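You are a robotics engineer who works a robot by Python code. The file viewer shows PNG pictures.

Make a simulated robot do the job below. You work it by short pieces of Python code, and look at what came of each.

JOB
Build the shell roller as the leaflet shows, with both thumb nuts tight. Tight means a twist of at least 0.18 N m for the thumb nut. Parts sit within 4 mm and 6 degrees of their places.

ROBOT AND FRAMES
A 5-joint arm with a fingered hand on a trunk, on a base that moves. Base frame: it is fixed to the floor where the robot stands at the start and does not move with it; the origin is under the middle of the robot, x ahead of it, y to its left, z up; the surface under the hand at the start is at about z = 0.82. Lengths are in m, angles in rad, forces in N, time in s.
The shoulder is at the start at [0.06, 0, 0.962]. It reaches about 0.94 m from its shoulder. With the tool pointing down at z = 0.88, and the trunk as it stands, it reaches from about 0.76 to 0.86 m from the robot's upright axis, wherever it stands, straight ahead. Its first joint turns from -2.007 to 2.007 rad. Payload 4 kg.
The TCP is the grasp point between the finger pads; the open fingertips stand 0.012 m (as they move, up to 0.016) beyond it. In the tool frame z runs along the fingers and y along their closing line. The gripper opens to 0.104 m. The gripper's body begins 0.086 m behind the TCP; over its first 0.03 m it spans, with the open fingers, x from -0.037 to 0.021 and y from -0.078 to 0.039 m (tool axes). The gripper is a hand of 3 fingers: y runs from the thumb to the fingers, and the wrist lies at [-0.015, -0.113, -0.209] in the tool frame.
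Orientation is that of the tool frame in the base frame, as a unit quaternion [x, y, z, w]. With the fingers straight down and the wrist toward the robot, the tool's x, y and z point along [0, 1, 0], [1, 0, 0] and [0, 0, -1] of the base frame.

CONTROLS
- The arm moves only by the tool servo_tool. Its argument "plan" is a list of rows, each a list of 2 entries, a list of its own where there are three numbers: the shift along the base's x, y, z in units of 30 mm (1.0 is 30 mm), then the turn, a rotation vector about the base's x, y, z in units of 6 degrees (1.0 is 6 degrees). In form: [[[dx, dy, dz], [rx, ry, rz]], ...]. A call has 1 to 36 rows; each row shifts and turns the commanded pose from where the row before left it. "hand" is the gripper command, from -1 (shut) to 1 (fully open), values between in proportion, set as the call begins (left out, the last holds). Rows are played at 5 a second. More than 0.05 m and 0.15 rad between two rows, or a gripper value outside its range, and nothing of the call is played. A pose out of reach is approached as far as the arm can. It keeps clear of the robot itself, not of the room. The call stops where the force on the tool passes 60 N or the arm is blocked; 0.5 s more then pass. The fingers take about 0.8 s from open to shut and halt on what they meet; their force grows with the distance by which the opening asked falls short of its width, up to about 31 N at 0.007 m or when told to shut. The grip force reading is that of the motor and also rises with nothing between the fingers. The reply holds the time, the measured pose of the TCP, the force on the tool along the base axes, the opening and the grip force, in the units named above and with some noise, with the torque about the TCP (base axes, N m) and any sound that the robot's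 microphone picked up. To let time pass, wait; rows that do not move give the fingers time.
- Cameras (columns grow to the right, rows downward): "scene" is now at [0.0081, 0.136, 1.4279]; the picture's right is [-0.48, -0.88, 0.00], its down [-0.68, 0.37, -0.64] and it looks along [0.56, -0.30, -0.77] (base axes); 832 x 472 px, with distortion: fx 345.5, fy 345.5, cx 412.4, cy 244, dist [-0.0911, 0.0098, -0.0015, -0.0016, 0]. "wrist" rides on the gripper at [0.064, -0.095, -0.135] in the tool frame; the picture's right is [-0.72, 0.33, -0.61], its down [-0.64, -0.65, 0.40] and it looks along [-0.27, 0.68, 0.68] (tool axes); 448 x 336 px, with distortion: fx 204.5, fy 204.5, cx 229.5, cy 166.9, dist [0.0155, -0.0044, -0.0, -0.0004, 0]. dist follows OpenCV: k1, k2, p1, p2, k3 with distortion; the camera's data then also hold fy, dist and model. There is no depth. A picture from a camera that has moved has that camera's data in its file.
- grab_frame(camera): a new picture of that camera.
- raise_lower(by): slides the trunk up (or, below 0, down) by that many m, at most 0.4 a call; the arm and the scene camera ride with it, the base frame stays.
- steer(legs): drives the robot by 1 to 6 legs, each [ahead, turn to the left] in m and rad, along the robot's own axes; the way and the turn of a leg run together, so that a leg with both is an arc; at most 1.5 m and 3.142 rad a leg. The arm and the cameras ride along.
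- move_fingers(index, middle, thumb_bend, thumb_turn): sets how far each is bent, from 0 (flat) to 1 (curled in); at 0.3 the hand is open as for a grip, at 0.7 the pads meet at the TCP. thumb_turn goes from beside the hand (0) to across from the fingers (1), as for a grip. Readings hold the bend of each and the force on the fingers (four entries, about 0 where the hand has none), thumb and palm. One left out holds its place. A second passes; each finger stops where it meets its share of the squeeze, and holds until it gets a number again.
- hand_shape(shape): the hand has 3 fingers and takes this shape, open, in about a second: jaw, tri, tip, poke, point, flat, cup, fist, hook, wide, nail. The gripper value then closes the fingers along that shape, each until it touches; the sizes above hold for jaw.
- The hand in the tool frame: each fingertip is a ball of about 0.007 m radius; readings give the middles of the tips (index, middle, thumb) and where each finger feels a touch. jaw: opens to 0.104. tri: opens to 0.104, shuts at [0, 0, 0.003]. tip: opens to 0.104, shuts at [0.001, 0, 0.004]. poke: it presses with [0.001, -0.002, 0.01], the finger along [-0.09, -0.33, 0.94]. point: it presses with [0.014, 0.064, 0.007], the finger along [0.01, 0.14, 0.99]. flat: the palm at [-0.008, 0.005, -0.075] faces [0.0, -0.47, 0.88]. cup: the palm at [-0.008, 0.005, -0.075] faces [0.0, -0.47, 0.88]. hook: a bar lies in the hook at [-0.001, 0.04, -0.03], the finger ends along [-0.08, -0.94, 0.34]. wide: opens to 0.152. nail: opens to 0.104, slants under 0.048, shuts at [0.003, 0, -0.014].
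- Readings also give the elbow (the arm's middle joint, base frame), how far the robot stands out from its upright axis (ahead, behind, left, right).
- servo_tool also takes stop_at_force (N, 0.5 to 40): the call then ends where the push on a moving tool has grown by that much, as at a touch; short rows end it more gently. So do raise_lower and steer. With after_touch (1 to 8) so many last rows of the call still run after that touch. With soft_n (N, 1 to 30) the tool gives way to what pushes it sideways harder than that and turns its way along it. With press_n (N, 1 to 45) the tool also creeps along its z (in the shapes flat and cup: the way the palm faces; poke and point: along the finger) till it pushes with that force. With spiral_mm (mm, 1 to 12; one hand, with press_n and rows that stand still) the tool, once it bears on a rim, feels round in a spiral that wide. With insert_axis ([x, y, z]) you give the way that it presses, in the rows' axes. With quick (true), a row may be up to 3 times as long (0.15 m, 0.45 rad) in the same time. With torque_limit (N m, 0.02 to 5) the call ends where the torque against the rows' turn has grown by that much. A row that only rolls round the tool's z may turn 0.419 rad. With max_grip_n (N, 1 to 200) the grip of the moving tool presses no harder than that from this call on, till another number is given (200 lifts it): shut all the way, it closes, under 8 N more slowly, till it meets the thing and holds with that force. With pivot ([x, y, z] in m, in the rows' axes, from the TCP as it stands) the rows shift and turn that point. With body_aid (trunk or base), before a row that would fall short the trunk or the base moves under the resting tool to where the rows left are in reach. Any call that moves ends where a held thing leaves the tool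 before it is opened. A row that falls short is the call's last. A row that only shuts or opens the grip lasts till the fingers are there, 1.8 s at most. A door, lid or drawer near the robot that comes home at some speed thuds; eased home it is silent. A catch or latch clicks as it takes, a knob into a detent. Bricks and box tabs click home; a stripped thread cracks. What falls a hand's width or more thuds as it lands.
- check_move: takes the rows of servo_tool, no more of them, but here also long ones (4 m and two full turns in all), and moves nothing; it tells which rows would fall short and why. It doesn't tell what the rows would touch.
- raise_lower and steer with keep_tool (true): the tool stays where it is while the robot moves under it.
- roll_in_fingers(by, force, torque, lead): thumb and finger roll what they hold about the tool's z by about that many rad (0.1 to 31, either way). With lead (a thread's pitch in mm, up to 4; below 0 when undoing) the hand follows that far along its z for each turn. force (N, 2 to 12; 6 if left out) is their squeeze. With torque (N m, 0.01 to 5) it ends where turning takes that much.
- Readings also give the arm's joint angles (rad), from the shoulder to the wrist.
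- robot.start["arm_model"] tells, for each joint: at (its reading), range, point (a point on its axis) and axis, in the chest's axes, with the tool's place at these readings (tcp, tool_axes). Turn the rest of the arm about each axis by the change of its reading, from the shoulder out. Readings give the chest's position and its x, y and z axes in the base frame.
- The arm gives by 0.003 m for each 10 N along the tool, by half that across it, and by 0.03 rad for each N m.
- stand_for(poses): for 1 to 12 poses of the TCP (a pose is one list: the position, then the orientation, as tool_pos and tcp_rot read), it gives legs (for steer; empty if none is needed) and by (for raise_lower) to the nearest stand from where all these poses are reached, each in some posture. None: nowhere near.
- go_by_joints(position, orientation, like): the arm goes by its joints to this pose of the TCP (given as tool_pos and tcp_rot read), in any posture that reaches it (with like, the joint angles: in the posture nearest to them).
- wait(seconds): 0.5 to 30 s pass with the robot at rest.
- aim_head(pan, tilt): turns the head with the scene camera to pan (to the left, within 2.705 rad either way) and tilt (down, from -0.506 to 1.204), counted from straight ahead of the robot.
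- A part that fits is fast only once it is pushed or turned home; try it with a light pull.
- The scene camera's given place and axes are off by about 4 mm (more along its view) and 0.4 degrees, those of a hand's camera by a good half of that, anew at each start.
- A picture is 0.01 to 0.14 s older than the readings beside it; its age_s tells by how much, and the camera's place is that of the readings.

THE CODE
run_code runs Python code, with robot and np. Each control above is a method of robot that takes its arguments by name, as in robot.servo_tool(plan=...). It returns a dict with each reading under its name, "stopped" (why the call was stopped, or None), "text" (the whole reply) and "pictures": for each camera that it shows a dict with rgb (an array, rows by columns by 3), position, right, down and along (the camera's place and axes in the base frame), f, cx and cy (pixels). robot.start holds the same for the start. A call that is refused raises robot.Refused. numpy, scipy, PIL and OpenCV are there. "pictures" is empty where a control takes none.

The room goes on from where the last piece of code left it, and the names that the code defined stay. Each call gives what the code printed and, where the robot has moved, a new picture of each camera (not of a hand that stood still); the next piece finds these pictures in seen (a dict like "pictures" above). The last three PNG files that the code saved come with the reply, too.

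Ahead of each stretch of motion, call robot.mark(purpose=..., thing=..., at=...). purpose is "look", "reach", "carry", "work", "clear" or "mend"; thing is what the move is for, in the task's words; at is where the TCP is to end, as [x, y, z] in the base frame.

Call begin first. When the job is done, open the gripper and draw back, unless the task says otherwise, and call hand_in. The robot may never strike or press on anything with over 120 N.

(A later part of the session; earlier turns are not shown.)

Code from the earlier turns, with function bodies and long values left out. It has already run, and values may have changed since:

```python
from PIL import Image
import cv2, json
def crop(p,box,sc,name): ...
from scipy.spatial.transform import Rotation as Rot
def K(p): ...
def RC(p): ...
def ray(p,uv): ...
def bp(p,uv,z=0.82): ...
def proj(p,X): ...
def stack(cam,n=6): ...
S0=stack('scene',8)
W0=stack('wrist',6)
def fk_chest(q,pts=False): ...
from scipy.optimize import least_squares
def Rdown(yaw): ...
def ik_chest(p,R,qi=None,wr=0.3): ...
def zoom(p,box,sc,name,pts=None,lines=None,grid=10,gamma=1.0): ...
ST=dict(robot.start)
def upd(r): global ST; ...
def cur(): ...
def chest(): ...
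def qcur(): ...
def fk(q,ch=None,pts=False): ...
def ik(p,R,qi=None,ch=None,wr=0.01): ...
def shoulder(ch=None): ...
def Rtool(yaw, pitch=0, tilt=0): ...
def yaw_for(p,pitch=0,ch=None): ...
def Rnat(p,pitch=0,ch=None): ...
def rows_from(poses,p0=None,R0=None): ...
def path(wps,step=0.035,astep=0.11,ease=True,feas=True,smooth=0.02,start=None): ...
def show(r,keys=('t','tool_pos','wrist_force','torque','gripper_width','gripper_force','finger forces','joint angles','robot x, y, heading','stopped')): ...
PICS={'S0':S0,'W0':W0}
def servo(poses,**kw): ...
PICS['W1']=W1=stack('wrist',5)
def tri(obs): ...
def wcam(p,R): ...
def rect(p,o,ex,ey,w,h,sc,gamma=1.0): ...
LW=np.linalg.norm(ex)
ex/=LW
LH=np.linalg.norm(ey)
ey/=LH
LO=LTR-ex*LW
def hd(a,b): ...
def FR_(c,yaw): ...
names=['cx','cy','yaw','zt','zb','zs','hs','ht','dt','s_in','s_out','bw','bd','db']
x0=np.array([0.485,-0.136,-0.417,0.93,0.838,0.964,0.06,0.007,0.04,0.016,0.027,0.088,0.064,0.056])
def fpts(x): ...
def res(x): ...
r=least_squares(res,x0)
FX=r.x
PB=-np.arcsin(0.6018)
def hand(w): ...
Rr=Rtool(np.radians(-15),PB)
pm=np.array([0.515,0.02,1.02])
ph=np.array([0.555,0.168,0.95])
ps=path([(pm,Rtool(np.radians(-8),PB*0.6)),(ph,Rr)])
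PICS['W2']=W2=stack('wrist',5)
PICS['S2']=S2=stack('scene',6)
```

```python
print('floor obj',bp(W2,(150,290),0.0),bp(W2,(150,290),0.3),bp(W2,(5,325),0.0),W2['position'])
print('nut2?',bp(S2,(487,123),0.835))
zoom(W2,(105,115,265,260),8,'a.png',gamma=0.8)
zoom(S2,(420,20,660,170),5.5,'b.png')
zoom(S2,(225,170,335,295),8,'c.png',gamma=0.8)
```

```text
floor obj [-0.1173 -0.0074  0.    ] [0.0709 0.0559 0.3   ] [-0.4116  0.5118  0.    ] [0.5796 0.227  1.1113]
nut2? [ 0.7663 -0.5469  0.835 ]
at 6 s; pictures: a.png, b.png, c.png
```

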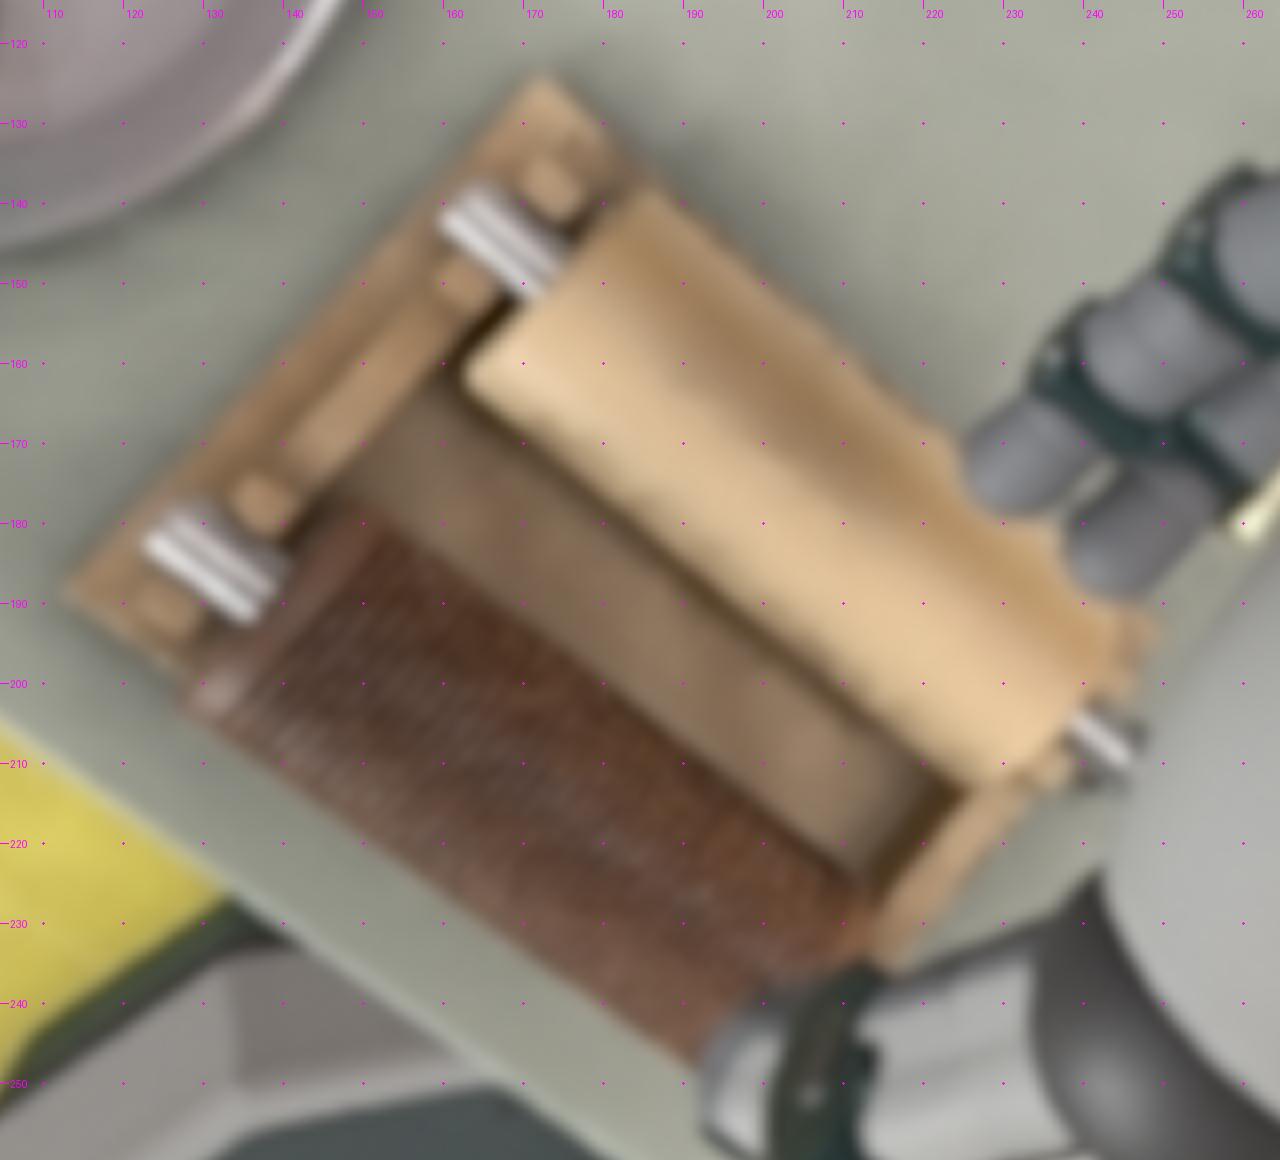

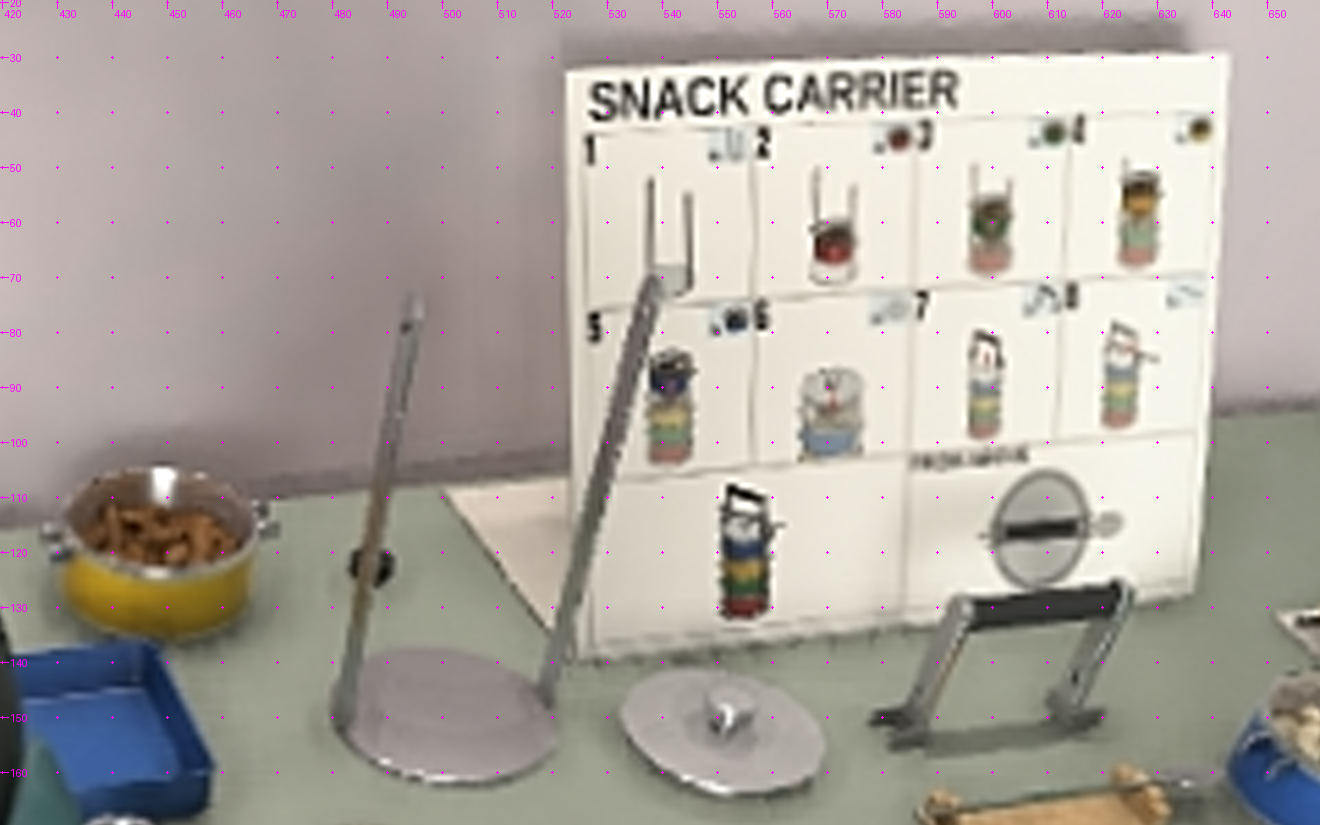

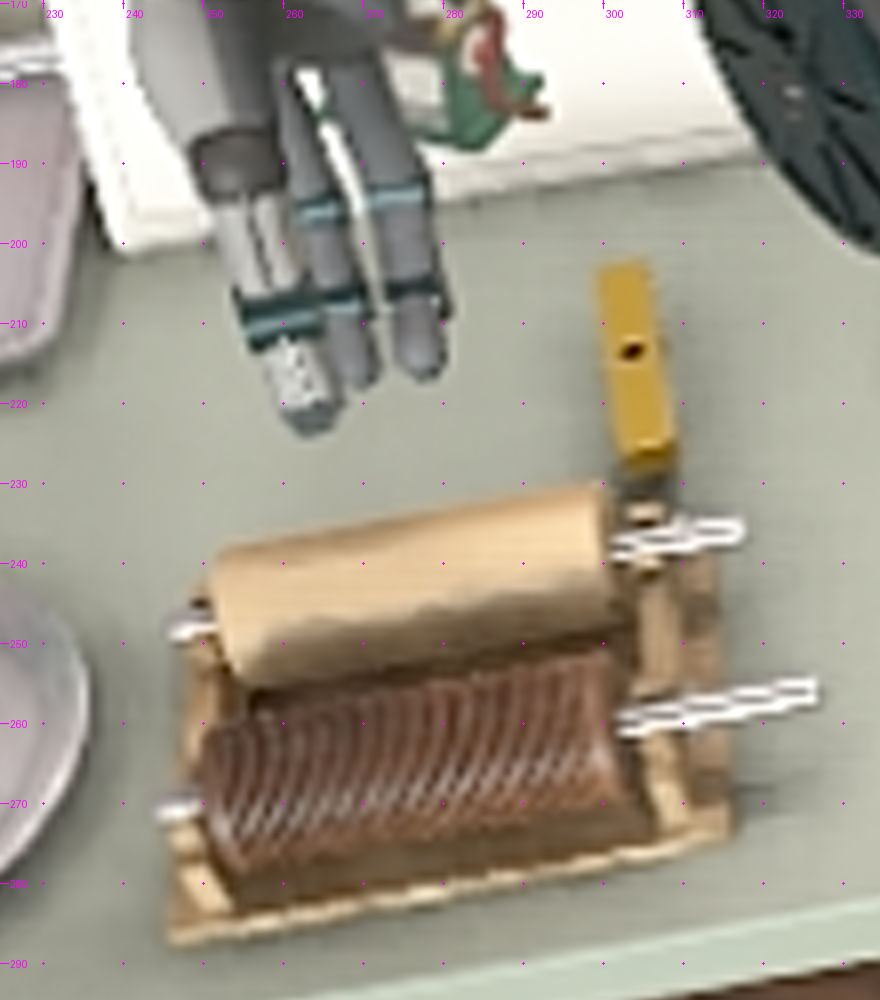

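```python
a1=tri([(S0,(245.8,247.6)),(W2,(162.6,140.2))]); a2=tri([(S0,(244.3,270.2)),(W2,(125.7,180.5))]); print(a1,a2)
print('rack corner',tri([(S0,(245.5,285.8)),(W2,(112,188.5))]))
def circle(c,ax,r,n=33):
    ax=np.array(ax,float)/np.linalg.norm(ax); e1=np.cross(ax,[0.3,0.2,1.]); e1/=np.linalg.norm(e1); e2=np.cross(ax,e1)
    t=np.linspace(0,2*np.pi,n); return np.array(c)+r*(np.outer(np.cos(t),e1)+np.outer(np.sin(t),e2))
def cyl(p,a,b,r):
    a=np.array(a,float);b=np.array(b,float);ax=(b-a)/np.linalg.norm(b-a); v=np.array(p['position'])-a; v-=ax*(v@ax); D=np.linalg.norm(v); v/=D; w=np.cross(ax,v)
    s=min(r/D,0.99); L=[circle(a,ax,r),circle(b,ax,r)]
    for sg in (1,-1):
        o=r*(s*v+sg*np.sqrt(1-s*s)*w); L.append(np.linspace(a+o,b+o,6))
    return L
zr=(a1[0][2]+a2[0][2])/2
b1=bp(S0,(317.5,235.6),zr); b2=bp(S0,(326.7,255.8),zr); print(hd(a1[0],b1),hd(a2[0],b2))
ur=np.array([np.cos(np.radians(-105)),np.sin(np.radians(-105)),0])
def rollers(p):
    L=[]
    for a,l in((a1[0],0.152),(a2[0],0.166)):
        a=np.r_[a[:2],zr]; L+=cyl(p,a,a+ur*l,0.0045)+cyl(p,a+ur*0.017,a+ur*0.117,0.02)
    return L
zoom(W2,(105,115,265,260),7,'a.png',gamma=0.8,lines=rollers(W2))
zoom(S0,(235,220,335,295),11,'b.png',gamma=0.8,lines=rollers(S0))
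p,R=cur(); tips=p+np.array(ST['fingertips'])@R.T
zoom(W2,(180,150,280,280),7,'c.png',lines=[circle(t,t-W2['position'],0.007) for t in tips])
```

```text
(array([0.5899, 0.2354, 0.8526]), [[-0.6, 0.2], [1.1, 0.4]]) (array([0.5299, 0.2512, 0.8526]), [[-0.9, 0.3], [1.7, 0.5]])
rack corner (array([0.51  , 0.2627, 0.8283]), [[-1.3, 0.4], [2.3, 0.6]])
(np.float64(-105.55030769306558), np.float64(0.15822504207238486)) (np.float64(-105.38982506907767), np.float64(0.17351530582304572))
at 6 s; pictures: a.png, b.png, c.png
```

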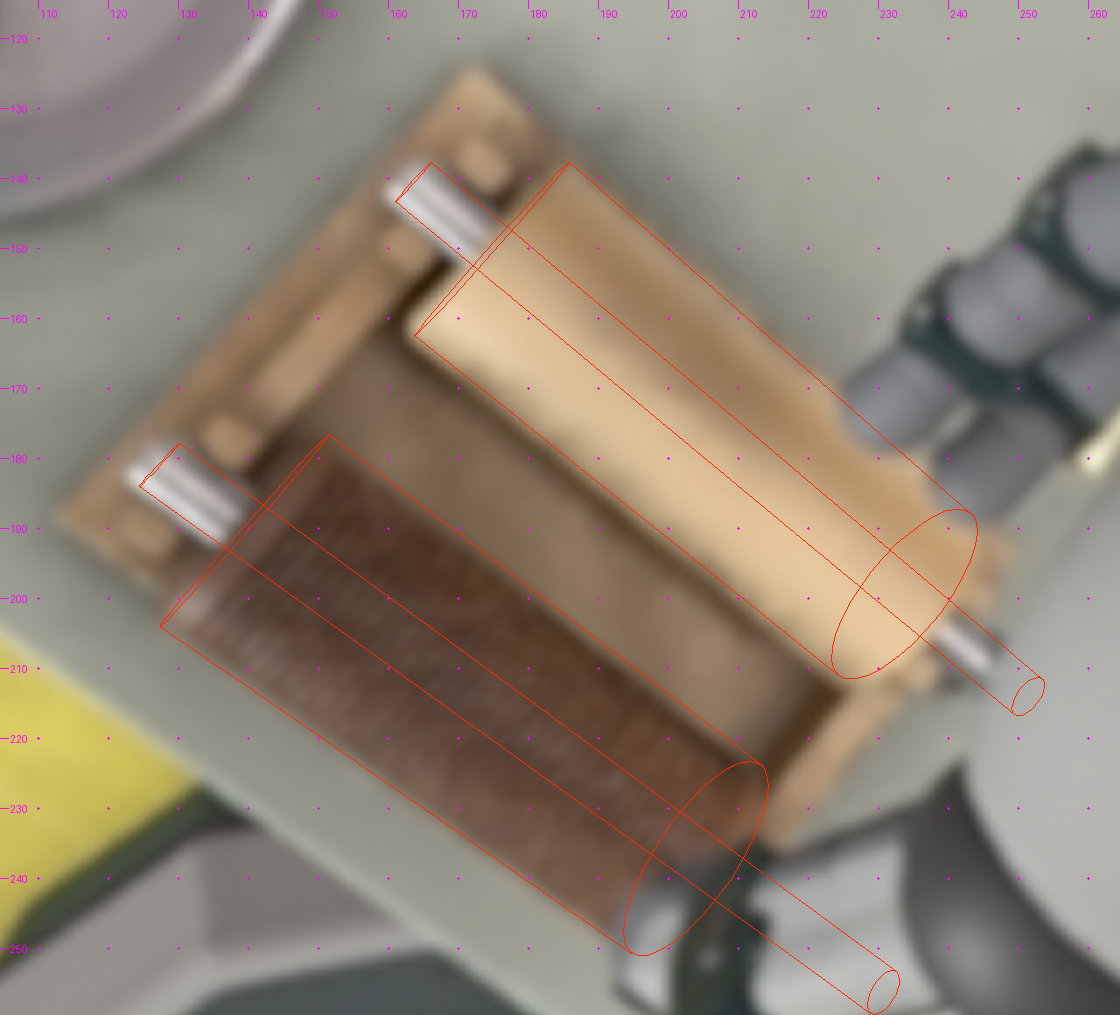

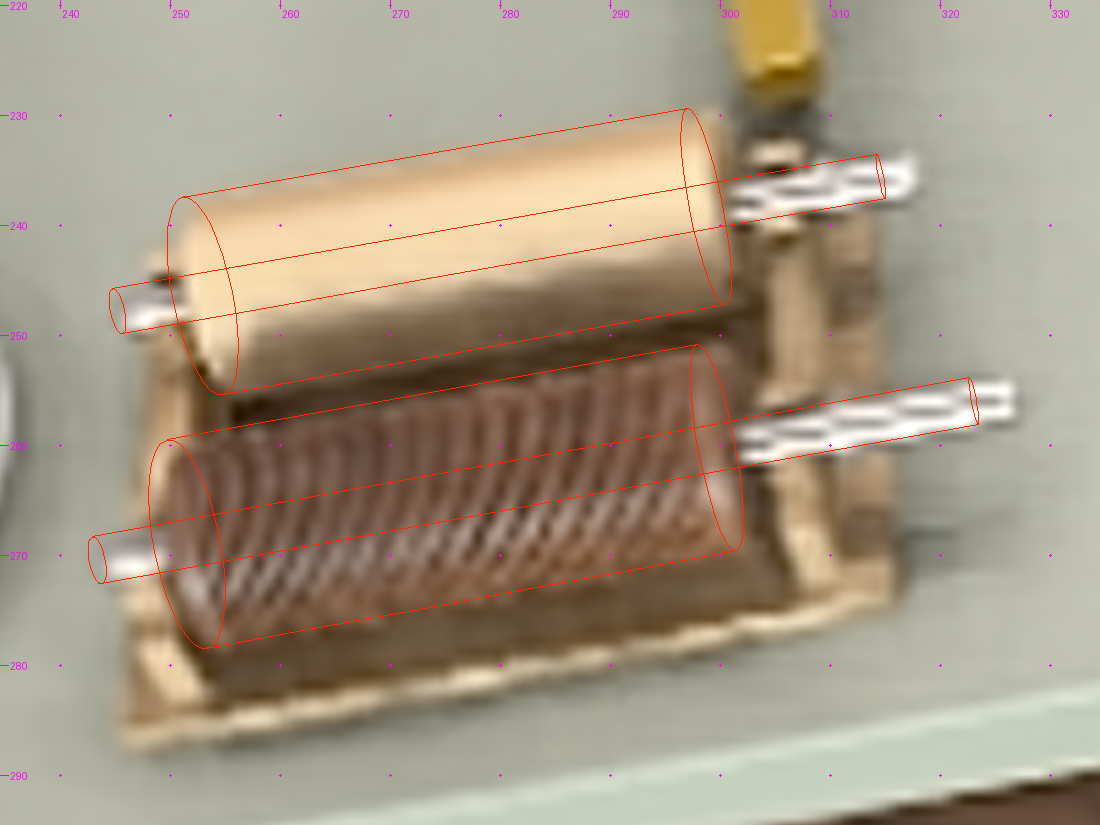

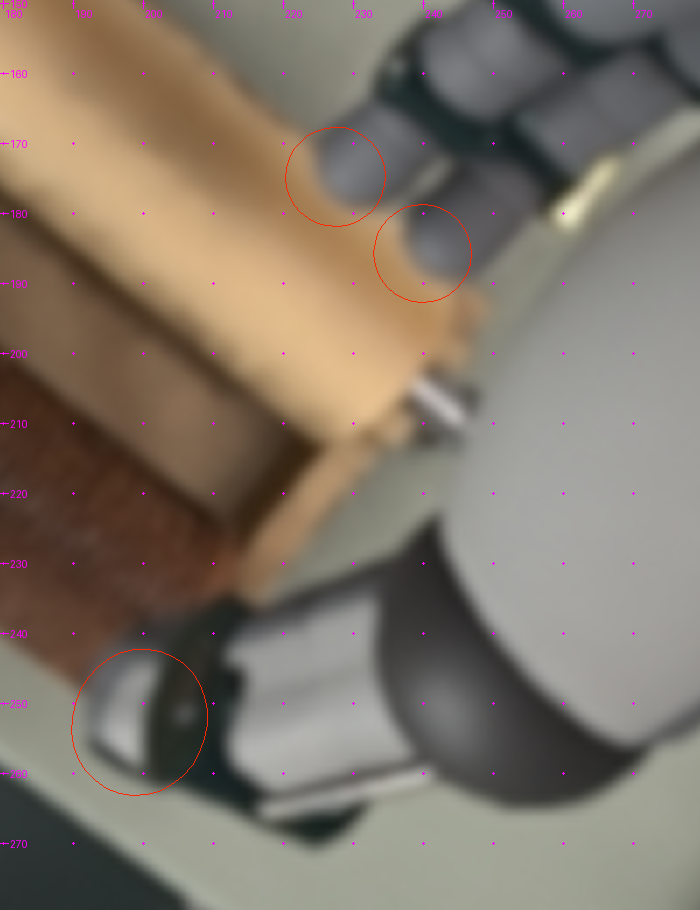

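```python
ps_=[robot.grab_frame(camera='wrist') for i in range(6)]
print(np.std([q['pictures']['wrist']['position'] for q in ps_],0),np.std([q['pictures']['wrist']['along'] for q in ps_],0),[q.get('tool_pos') for q in ps_][:3], list(ps_[0].keys()))
# automatic matches on the leaflet plane
def gray(a): 
    g=cv2.cvtColor(a,cv2.COLOR_RGB2GRAY).astype(np.float32); return cv2.GaussianBlur(g,(0,0),2.0)-cv2.GaussianBlur(g,(0,0),14)
sc=1500
def leafmatch(pa,pb,cents,hw=30,sr=14):
    A=gray(rect(pa,LO,ex,ey,LW,LH,sc)); B=gray(rect(pb,LO,ex,ey,LW,LH,sc)); out=[]
    for cx_,cy_ in cents:
        x,y=int(cx_*sc/3400),int(cy_*sc/3400)
        t=A[y-hw:y+hw+1,x-hw:x+hw+1]; w=B[y-hw-sr:y+hw+sr+1,x-hw-sr:x+hw+sr+1]
        m=cv2.matchTemplate(w,t,cv2.TM_CCOEFF_NORMED); j,i=np.unravel_index(m.argmax(),m.shape)
        if not(0<i<2*sr and 0<j<2*sr): continue
        dx=(m[j,i-1]-m[j,i+1])/(2*(m[j,i-1]-2*m[j,i]+m[j,i+1])); dy=(m[j-1,i]-m[j+1,i])/(2*(m[j-1,i]-2*m[j,i]+m[j+1,i]))
        Xa=LO+ex*x/sc+ey*y/sc; Xb=LO+ex*(x+i+dx-sr)/sc+ey*(y+j+dy-sr)/sc
        out.append((proj(pa,Xa),proj(pb,Xb))); print((cx_,cy_),round(float(m.max()),2),round((i+dx-sr)/sc*1e3,1),round((j+dy-sr)/sc*1e3,1))
    return out
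M1=leafmatch(S0,W1,[(1220,260),(1220,560),(880,570),(890,800),(1150,880),(900,900),(1100,790)])
M2=leafmatch(S0,W2,[(350,770),(400,900),(290,880),(540,580),(480,600),(790,590)])
Image.fromarray(rect(W2,LO,ex,ey,LW,LH,2600,1.2)).save('a.png')
zoom(W2,(260,215,448,336),6,'b.png',gamma=0.7)
zoom(S0,(165,235,245,300),10,'c.png')
```

```text
[0. 0. 0.] [0. 0. 0.] [None, None, None] ['stopped', 'text', 'taken', 'pictures']
(1220, 260) 0.95 1.3 -0.6
(1220, 560) 0.97 0.2 -1.3
(880, 570) 0.99 -0.1 -1.5
(890, 800) 0.97 -1.8 -0.6
(1150, 880) 0.96 -1.6 0.1
(900, 900) 0.97 -2.2 -0.1
(1100, 790) 0.98 -1.4 -0.4
(350, 770) 0.98 -1.8 0.1
(400, 900) 0.98 -0.7 1.2
(290, 880) 0.99 -1.2 0.7
(540, 580) 0.96 -3.4 -0.1
(480, 600) 0.57 -3.0 -0.2
(790, 590) 0.65 -3.2 1.6
at 6 s; pictures: a.png, b.png, c.png
```

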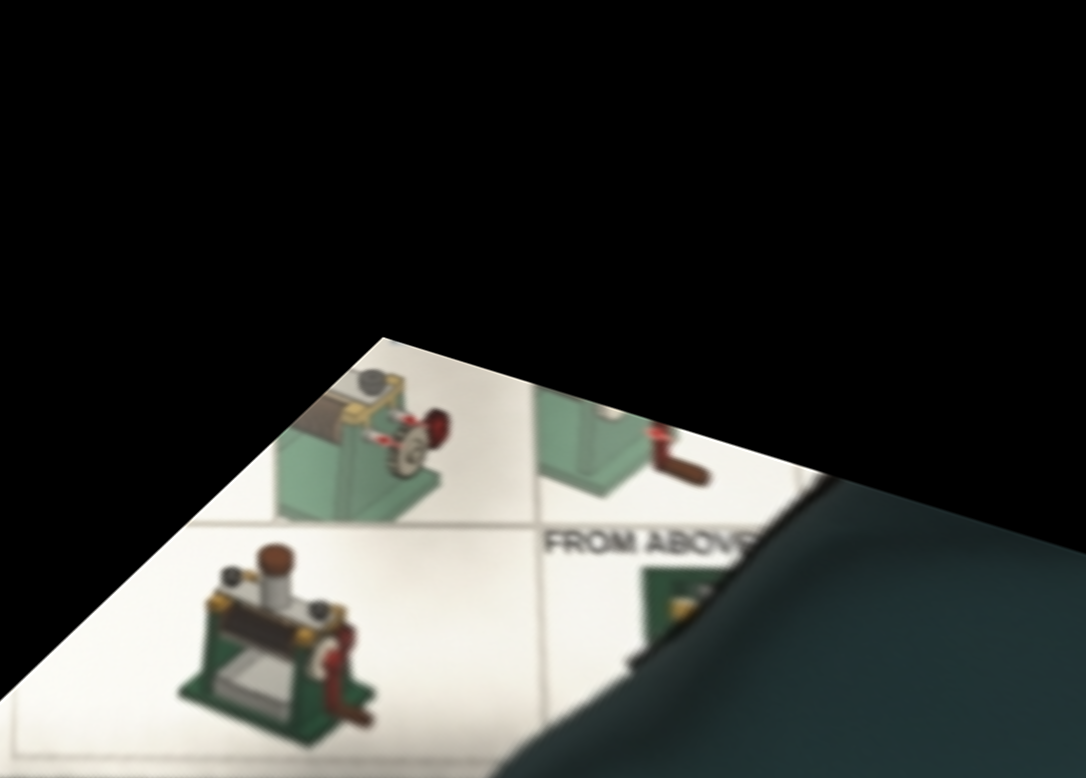

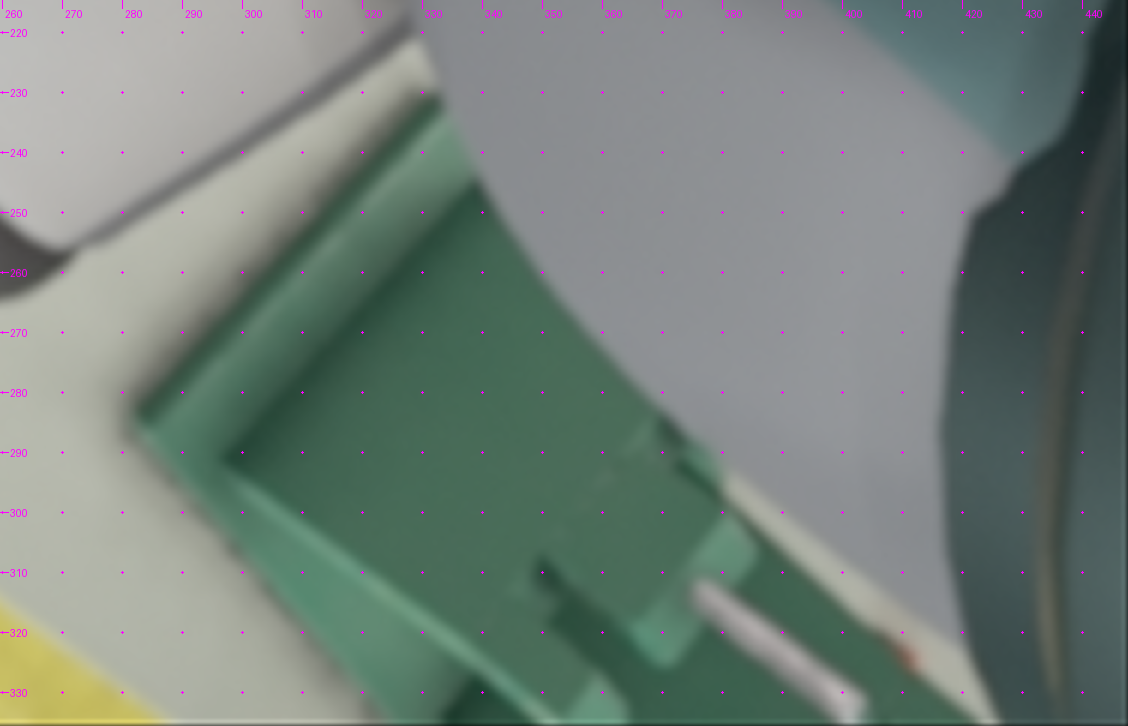

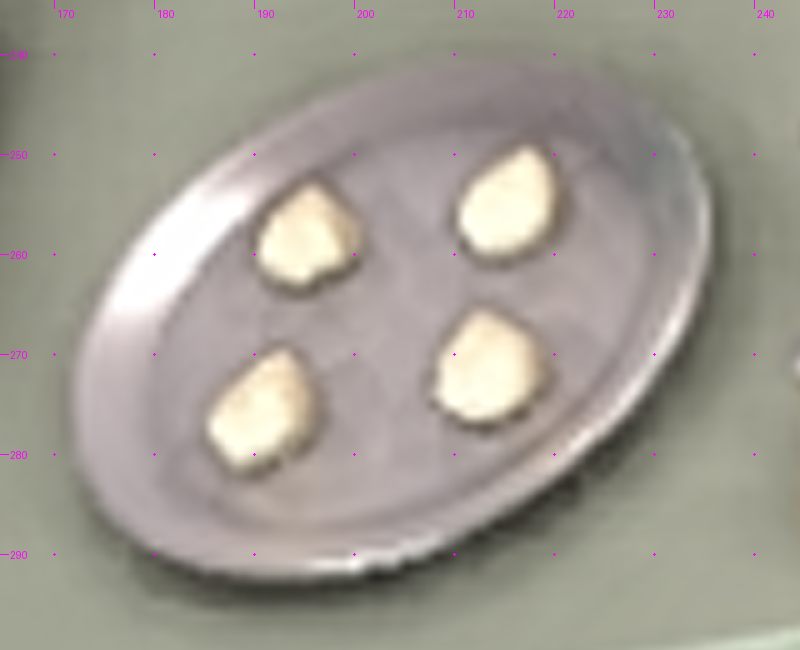

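```python
TR_=[]  # tracks: dict picname->uv
for a,b in M1: TR_.append({'S0':a,'W1':b})
for a,b in M2[:4]: TR_.append({'S0':a,'W2':b})
TR_+=[{'S0':(418.5,192.3),'W0':(18.3,255),'W1':(186,188)},{'S0':(460.5,180.3),'W0':(136.4,255.5),'W1':(236.3,210.5)},{'S0':(441.3,173),'W0':(90.5,251),'W1':(226.8,192.8)},
 {'S0':(343.7,209.2),'W1':(68,126.7)},{'S0':(380.3,247.3),'W1':(35.5,240),'W2':(283.3,286)},{'S0':(388.7,183.3),'W1':(131.6,174.4)},{'S0':(389.3,193.8),'W1':(121.2,186.2),'W2':(376.8,313.3)},
 {'S0':(389.6,243),'W1':(60.5,245),'W2':(296,292)},{'S0':(502.5,199.2),'W1':(257.3,275.5)},{'S0':(529.7,208),'W1':(275,313.5)},
 {'S0':(195.3,258.3),'W2':(83.5,55.3)},{'S0':(215.5,255),'W2':(118.8,87)},{'S0':(213.4,271.4),'W2':(90.5,115.3)},{'S0':(190.8,275.8),'W2':(49.5,84)},
 {'S0':(245.3,286),'W2':(112.3,188.5)},{'S0':(240,201),'W2':(232,17)},{'S0':(384,56),'W1':(294,15)},{'S0':(397.5,177),'W1':(184,148)},
 {'S0':(387,200.2),'W1':(105.5,191.5),'W2':(364.5,319.5)},{'S0':(393.2,200),'W1':(116.3,200.5),'W2':(371,326)}]
RAW={k:dict(v) for k,v in PICS.items()}
CAL={'S':np.zeros(6),'W':np.zeros(6)}
def adj(p,x):
    q=dict(p); R=RC(p); q['position']=np.array(p['position'])+R.T@x[:3]
    q['right'],q['down'],q['along']=Rot.from_rotvec(x[3:]).as_matrix().T@R; return q
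def BA(sig=0.5,verbose=True):
    views=sorted({k for t in TR_ for k in t}); wv=[v for v in views if v!='S0']
    X0=np.array([tri([(adj(RAW[k],CAL[k[0]]),uv) for k,uv in t.items()])[0] for t in TR_])
    byv={v:([i for i,t in enumerate(TR_) if v in t],np.array([t[v] for t in TR_ if v in t],float)) for v in views}
    def cams(x): return {v:adj(adj(RAW[v],x[:6] if v[0]=='S' else x[6:12]),x[12+6*wv.index(v):18+6*wv.index(v)] if v in wv else np.zeros(6)) for v in views}
    n0=12+6*len(wv)
    def f(x):
        C=cams(x); X=x[n0:].reshape(-1,3)
        r=[((proj(C[v],X[byv[v][0]])-byv[v][1])/sig).ravel() for v in views]
        return np.r_[np.concatenate(r),x[:6]/np.r_[.003,.003,.005,[.005]*3],x[6:12]/np.r_[.0017,.0017,.003,[.003]*3],x[12:n0]/np.tile(np.r_[[.0005]*3,[.0018]*3],len(wv))]
    r=least_squares(f,np.r_[CAL['S'],CAL['W'],np.zeros(6*len(wv)),X0.ravel()],x_scale=0.001,loss='soft_l1',f_scale=2)
    sd=np.sqrt(np.diag(np.linalg.inv(r.jac.T@r.jac)))
    CAL['S'],CAL['W']=r.x[:6],r.x[6:12]
    print('S',r.x[:3]*1e3,np.degrees(r.x[3:6]),'sd',sd[:3]*1e3,np.degrees(sd[3:6])); print('W',r.x[6:9]*1e3,np.degrees(r.x[9:12]),'sd',sd[6:9]*1e3,np.degrees(sd[9:12]))
    C=cams(r.x); X=r.x[n0:].reshape(-1,3)
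    for i,v in enumerate(wv): print(v,np.round(r.x[12+6*i:15+6*i]*1e3,1),np.round(np.degrees(r.x[15+6*i:18+6*i]),2))
    if verbose:
        for t,x in zip(TR_,X): print(x,{k:np.round(proj(C[k],x)-uv,1).tolist() for k,uv in t.items()})
    for k in RAW: PICS[k]=C[k] if k in C else adj(RAW[k],CAL[k[0]])
    return X
X=BA()
```

```text
S [ 0.341   0.7366 -7.1785] [-0.0544 -0.0016 -0.0438] sd [2.1453 2.1956 2.2583] [0.1714 0.1513 0.1506]
W [0.1598 0.1483 0.0311] [-0.0157  0.0029 -0.0407] sd [1.4857 1.4693 1.7975] [0.1387 0.1575 0.1292]
W0 [ 0.   0.  -0.1] [-0.01 -0.    0.01]
W1 [-0.1 -0.   0.1] [ 0.01 -0.01 -0.01]
W2 [ 0.1  0.  -0. ] [-0.    0.02 -0.01]
[ 0.7938 -0.1523  1.0202] {'S0': [0.2, -0.2], 'W1': [-0.2, -0.0]}
[ 0.7541 -0.1403  0.9399] {'S0': [-0.0, -0.1], 'W1': [-0.1, 0.0]}
[ 0.7778 -0.0414  0.9394] {'S0': [-0.0, -0.2], 'W1': [-0.1, 0.1]}
[ 0.744  -0.035   0.8812] {'S0': [-0.0, -0.0], 'W1': [-0.0, 0.0]}
[ 0.7105 -0.1055  0.8616] {'S0': [-0.1, -0.0], 'W1': [0.0, 0.0]}
[ 0.7294 -0.0344  0.8551] {'S0': [-0.0, -0.1], 'W1': [-0.0, 0.0]}
[ 0.7272 -0.095   0.8843] {'S0': [-0.0, -0.0], 'W1': [-0.0, 0.0]}
[0.7897 0.1176 0.89  ] {'S0': [0.0, -0.1], 'W2': [-0.0, 0.0]}
[0.768  0.1079 0.8561] {'S0': [0.0, -0.1], 'W2': [-0.0, 0.0]}
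[0.7798 0.1385 0.8615] {'S0': [0.1, -0.2], 'W2': [-0.1, 0.0]}
[0.801  0.0569 0.938 ] {'S0': [0.0, 0.2], 'W2': [0.0, -0.0]}
[ 0.585  -0.1963  0.829 ] {'S0': [0.5, 0.3], 'W0': [-0.2, -0.2], 'W1': [0.2, 0.0]}
[ 0.5728 -0.3164  0.8308] {'S0': [-0.1, 0.2], 'W0': [0.1, 0.2], 'W1': [0.0, -0.3]}
[ 0.5782 -0.2563  0.8754] {'S0': [-0.1, -0.1], 'W0': [0.1, 0.1], 'W1': [-0.1, -0.0]}
[ 0.6125 -0.0005  0.8373] {'S0': [-0.1, -0.0], 'W1': [0.0, 0.0]}
[ 0.4627 -0.0291  0.8331] {'S0': [-0.1, 0.6], 'W1': [-0.1, -0.0], 'W2': [0.5, -0.0]}
[ 0.5094 -0.0811  0.9637] {'S0': [0.3, 0.0], 'W1': [-0.1, -0.1]}
[ 0.5083 -0.0798  0.9349] {'S0': [0.1, 0.4], 'W1': [0.4, -0.6], 'W2': [-0.6, 0.4]}
[ 0.4609 -0.0525  0.8372] {'S0': [0.3, 0.4], 'W1': [0.0, -0.4], 'W2': [-0.1, 0.3]}
[ 0.4539 -0.3635  0.8396] {'S0': [-0.1, 0.1], 'W1': [0.1, -0.0]}
[ 0.3961 -0.4035  0.841 ] {'S0': [0.0, -0.0], 'W1': [-0.0, 0.0]}
[0.6389 0.3538 0.8277] {'S0': [-0.0, -0.0], 'W2': [0.0, 0.0]}
[0.6256 0.3086 0.828 ] {'S0': [0.3, -0.1], 'W2': [-0.1, -0.1]}
[0.5802 0.3207 0.8281] {'S0': [-0.0, 0.0], 'W2': [0.0, 0.0]}
[0.5923 0.3686 0.8278] {'S0': [0.1, 0.0], 'W2': [-0.0, -0.0]}
[0.5093 0.2646 0.8266] {'S0': [-0.2, 0.1], 'W2': [0.1, 0.0]}
[0.7899 0.2266 0.8208] {'S0': [-0.3, 0.2], 'W2': [0.2, 0.0]}
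[ 0.8058 -0.217   1.0915] {'S0': [-0.4, 0.1], 'W1': [0.2, 0.2]}
[ 0.676  -0.1801  0.8209] {'S0': [0.1, -0.0], 'W1': [-0.1, -0.0]}
[ 0.4976 -0.0684  0.933 ] {'S0': [-0.2, -0.5], 'W1': [-0.4, 0.9], 'W2': [0.8, -0.6]}
[ 0.492  -0.0801  0.9341] {'S0': [-0.3, -0.9], 'W1': [0.0, 0.2], 'W2': [-0.2, -0.0]}
at 6 s; pictures: none, as the robot has not moved
```

```python
S0,W0,W1,W2,S2=[PICS[k] for k in ['S0','W0','W1','W2','S2']]
def res2(x):
    d=dict(zip(names,x)); F=FR_(x[:2],x[2]); g=type('o',(),d); Lo,Li=-g.hs-g.ht,-g.hs+g.ht
    w=[(F(-g.bw,-g.bd,g.zb),(283.3,286)),(F(Lo,-g.db,g.zb),(296,292)),(F(-g.hs,0,g.zt),(376.8,313.3)),(F(Lo,-g.s_in,g.zt),(364.5,319.5)),(F(Li,-g.s_in,g.zt),(371,326)),(F(Lo,g.s_in,g.zt),(381,300.3)),(F(Li,g.s_in,g.zt),(386.5,306.5)),(F(Lo,-g.s_out,g.zt),(358,327))]
    return np.r_[res(x),(proj(W2,[a for a,b in w])-[b for a,b in w]).ravel()]
r=least_squares(res2,FX); FX=r.x; print({k:round(float(v),4) for k,v in zip(names,r.x)},np.degrees(r.x[2])); print(np.round(r.fun[-16:],1),r.fun.std())
def frame_lines(x=None,zsl=0.02):
    x=FX if x is None else x
    d=dict(zip(names,x)); F=FR_(x[:2],x[2]); g=type('o',(),d); L=[]
    for a in (-g.hs-g.ht,-g.hs+g.ht,g.hs-g.ht,g.hs+g.ht):
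        L.append([F(a,*b) for b in [(-g.db,g.zb),(-g.dt,g.zt),(-g.s_out,g.zt),(-g.s_out,g.zt-zsl),(-g.s_in,g.zt-zsl),(-g.s_in,g.zt),(g.s_in,g.zt),(g.s_in,g.zt-zsl),(g.s_out,g.zt-zsl),(g.s_out,g.zt),(g.dt,g.zt),(g.db,g.zb)]])
    for s in (-1,1):
        L.append([F(s*g.hs,0,g.zt),F(s*g.hs,0,g.zs)])
        for b in (-g.dt,-g.s_out,-g.s_in,g.s_in,g.s_out,g.dt): L.append([F(s*g.hs-g.ht,b,g.zt),F(s*g.hs+g.ht,b,g.zt)])
    c=[(-1,-1),(1,-1),(1,1),(-1,1),(-1,-1)]
    for i in range(4): L.append(np.linspace(F(c[i][0]*g.bw,c[i][1]*g.bd,g.zb),F(c[i+1][0]*g.bw,c[i+1][1]*g.bd,g.zb),5))
    return L
zoom(W2,(260,215,448,336),6,'c.png',gamma=0.7,lines=frame_lines())
a1=tri([(S0,(245.2,247.6)),(W2,(162.6,140.2))]); a2=tri([(S0,(243.8,270.2)),(W2,(125.7,180.5))]); print(a1,a2)
zr=(a1[0][2]+a2[0][2])/2
b1=bp(S0,(317.5,235.6),zr); b2=bp(S0,(326.7,255.8),zr); print(hd(a1[0],b1),hd(a2[0],b2))
ur=np.array([np.cos(np.radians(-105.5)),np.sin(np.radians(-105.5)),0])
def rollers(p):
    L=[]
    for a,l in ((a1[0],0.16),(a2[0],0.176)):
        a=np.r_[a[:2],zr]; L+=cyl(p,a,a+ur*l,0.005)+cyl(p,a+ur*0.017,a+ur*0.121,0.02)
    return L
zoom(W2,(105,115,265,260),7,'a.png',gamma=0.8,lines=rollers(W2))
zoom(S0,(235,220,335,295),11,'b.png',gamma=0.8,lines=rollers(S0))
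```

```text
{'cx': 0.4831, 'cy': -0.1362, 'yaw': -0.4272, 'zt': 0.9337, 'zb': 0.8367, 'zs': 0.965, 'hs': 0.0612, 'ht': 0.0065, 'dt': 0.0407, 's_in': 0.0153, 's_out': 0.0276, 'bw': 0.0891, 'bd': 0.0635, 'db': 0.0546} -24.479092184614956
[ 1.5  1.7 -0.5 -0.3 -1.1 -0.3  1.1  0.1 -0.6 -0.2 -0.1  0.1 -1.1  0.2
  1.3  0.6] 0.5703543454161005
(array([0.5895, 0.2374, 0.8532]), [[0.5, -0.3], [-1.0, -0.3]]) (array([0.5294, 0.2532, 0.8522]), [[0.3, -0.1], [-0.6, -0.2]])
(np.float64(-105.79277735130331), np.float64(0.15827711709841893)) (np.float64(-105.74111709484438), np.float64(0.17371373810941262))
at 6 s; pictures: c.png, a.png, b.png
```

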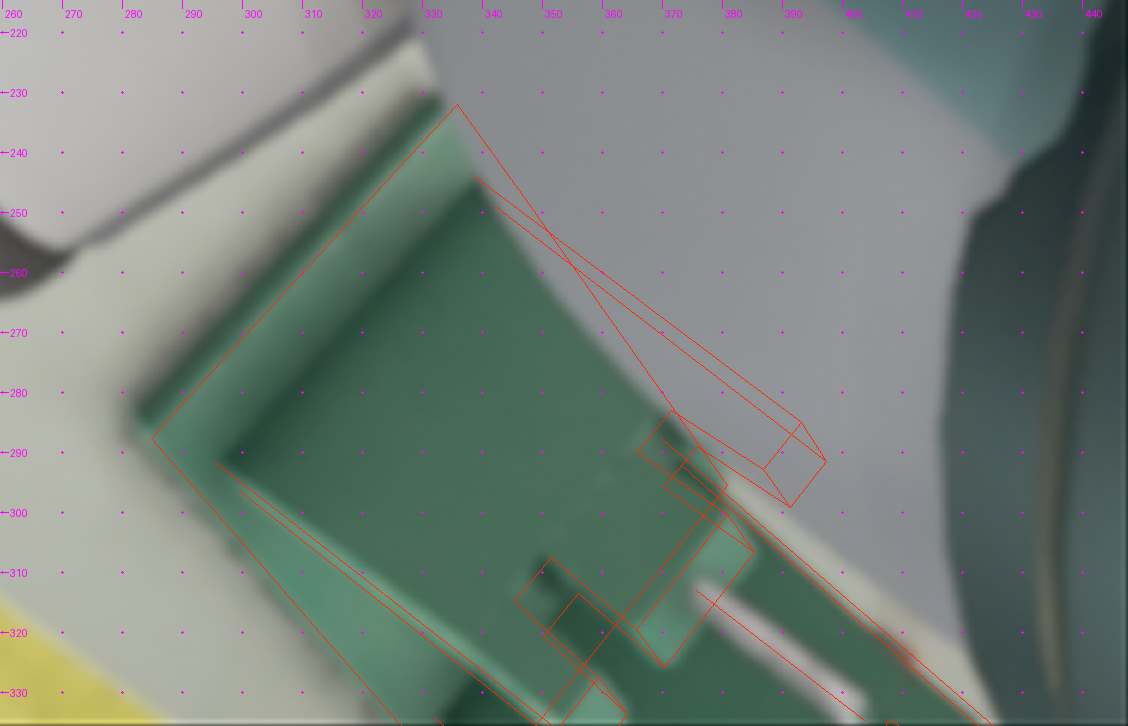

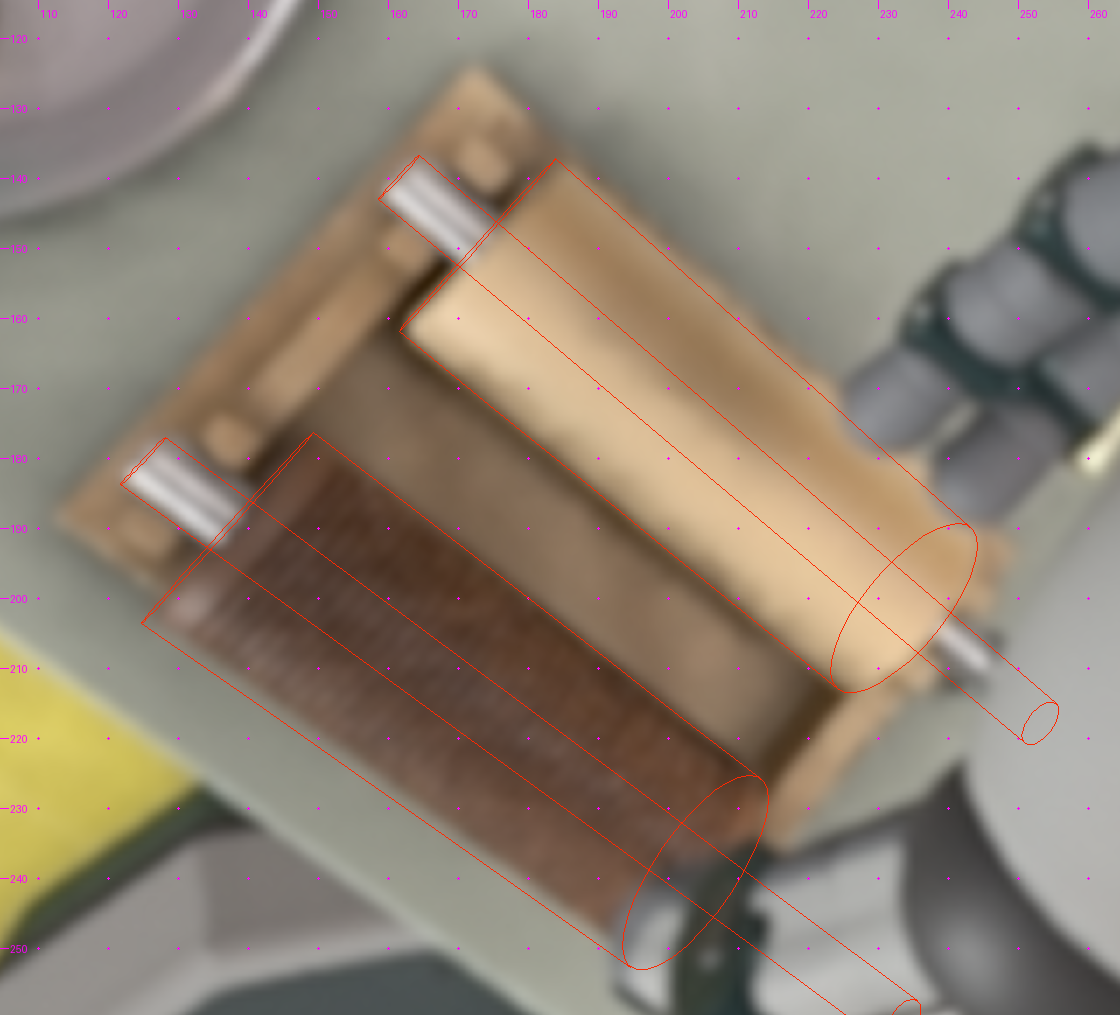

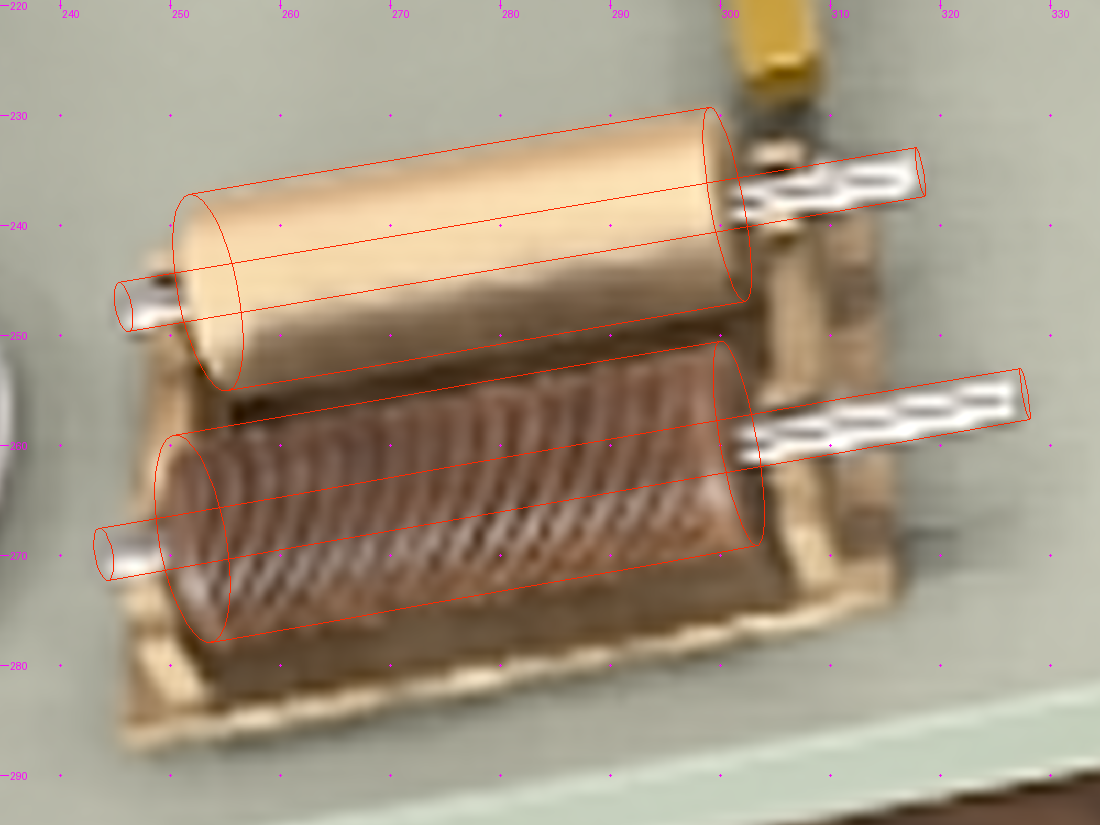

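```python
from scipy.optimize import brentq
WT=np.array([-0.0152,-0.1134,-0.2092]); AT=np.array([0,0.6018,0.7987])
def oop(p,R,ch=None):
    w=np.array(p)+R@WT-shoulder(ch); n=np.array([-w[1],w[0],0])/np.hypot(w[0],w[1]); return float(n@(R@AT))
def Ry(a): return Rot.from_rotvec([0,a,0]).as_matrix()
def solve_tilt(c,off,yaw,pitch,ch=None):
    f=lambda t:(lambda R:oop(np.array(c)-R@off,R,ch))(Rtool(yaw,pitch,t)); t=brentq(f,-1.2,1.2); R=Rtool(yaw,pitch,t); return np.array(c)-R@off,R,t
def snap(cam='wrist',name=None,n=4):
    p=stack(cam,n); q=adj(p,CAL['W' if cam=='wrist' else 'S']); q['tool']=cur(); q['tips']=np.array(ST['fingertips'])
    if name: RAW[name]=p; PICS[name]=q
    return q
FY=FX[2]; FF=FR_(FX[:2],FY); FN=np.array([np.cos(FY),np.sin(FY),0]); FU=np.array([np.sin(FY),-np.cos(FY),0]); UP=np.array([0,0,1.])
cS=np.r_[a1[0][:2],zr]+ur*0.069; cR=np.r_[a2[0][:2],zr]+ur*0.069
off=np.array([0,0,0.003])
pg,Rg,tl=solve_tilt(cS+ur*0.004,off,np.radians(-15.4),np.radians(-32)); print(pg,np.degrees(tl),ik(pg,Rg))
for pit in [-30,-15,-5,0,10,20]:
    R=Rtool(FY,np.radians(pit),tl); p=FF(0.004,0.0215,0.919)-R@off; print(pit,np.degrees(oop(p,R)),ik(p,R), ik(p+UP*0.07,R)[0])
robot.mark(purpose='reach',thing='smooth roller',at=pg.tolist())
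servo(path([(pg+UP*0.04,Rg),(pg+UP*0.001,Rg)],step=0.018))
W=snap(name='W3')
zoom(W,(100,90,340,300),5,'a.png',lines=rollers(W))
```

```text
[0.5714 0.1664 0.8552] 3.6611555864603327 (array([-0.2567,  0.5417,  1.544 ,  0.9541,  0.5618]), np.float64(2.8399505030826884e-10), np.float64(1.3067530663011304e-05))
-30 2.642523005000379 (array([0.3659, 0.2897, 1.7216, 1.0043, 0.0991]), np.float64(1.0914578770198253e-06), np.float64(0.0434041047812072)) [0.3659 0.2399 1.5868 1.1889 0.0991]
-15 1.941764536315529 (array([0.3655, 0.1269, 1.957 , 0.6706, 0.095 ]), np.float64(2.1136029147056832e-06), np.float64(0.027785530345450025)) [0.3655 0.0637 1.8266 0.8642 0.095 ]
-5 1.388423655476419 (array([0.3651, 0.0358, 2.1076, 0.4369, 0.0905]), np.float64(1.942957251685499e-06), np.float64(0.01801073190754267)) [ 0.3651 -0.0402  1.9814  0.6392  0.0905]
0 1.0874616742252434 (array([ 0.3649, -0.0027,  2.1804,  0.3155,  0.0877]), np.float64(1.647044219895958e-06), np.float64(0.01341132228150209)) [ 0.3649 -0.0868  2.0569  0.5232  0.0877]
10 0.44695608806627213 (array([ 0.3643, -0.0612,  2.3195,  0.0608,  0.0811]), np.float64(7.436084956528522e-07), np.float64(0.004946057901817549)) [ 0.3643 -0.1661  2.2031  0.2821  0.0811]
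20 -0.21811004985831398 (array([ 0.3637, -0.0874,  2.4466, -0.2143,  0.0732]), np.float64(4.0683811499742793e-07), np.float64(0.0023381922446761984)) [ 0.3637 -0.221   2.3407  0.0252  0.0732]
t: 7.5 | tool_pos: [0.5713, 0.1661, 0.8567] | wrist_force: [-0.1, -0.4, 0.0] | torque: [-0.01, -0.01, -0.01] | gripper_width: 0.062 | gripper_force: 0.1 | finger forces: [0.1, 0.0, 0.1, 0.1, 0.1, 0.0] | joint angles: [-0.255, 0.546, 0.0, 1.536, 0.0, 0.958, 0.559] | robot x, y, heading: [0.0, -0.0025, 0.002] | stopped: None
  err [-0.1306 -0.3366  0.4569] [-0.0911  0.1454 -0.0086]
at 7 s; pictures: scene, wrist, a.png
```

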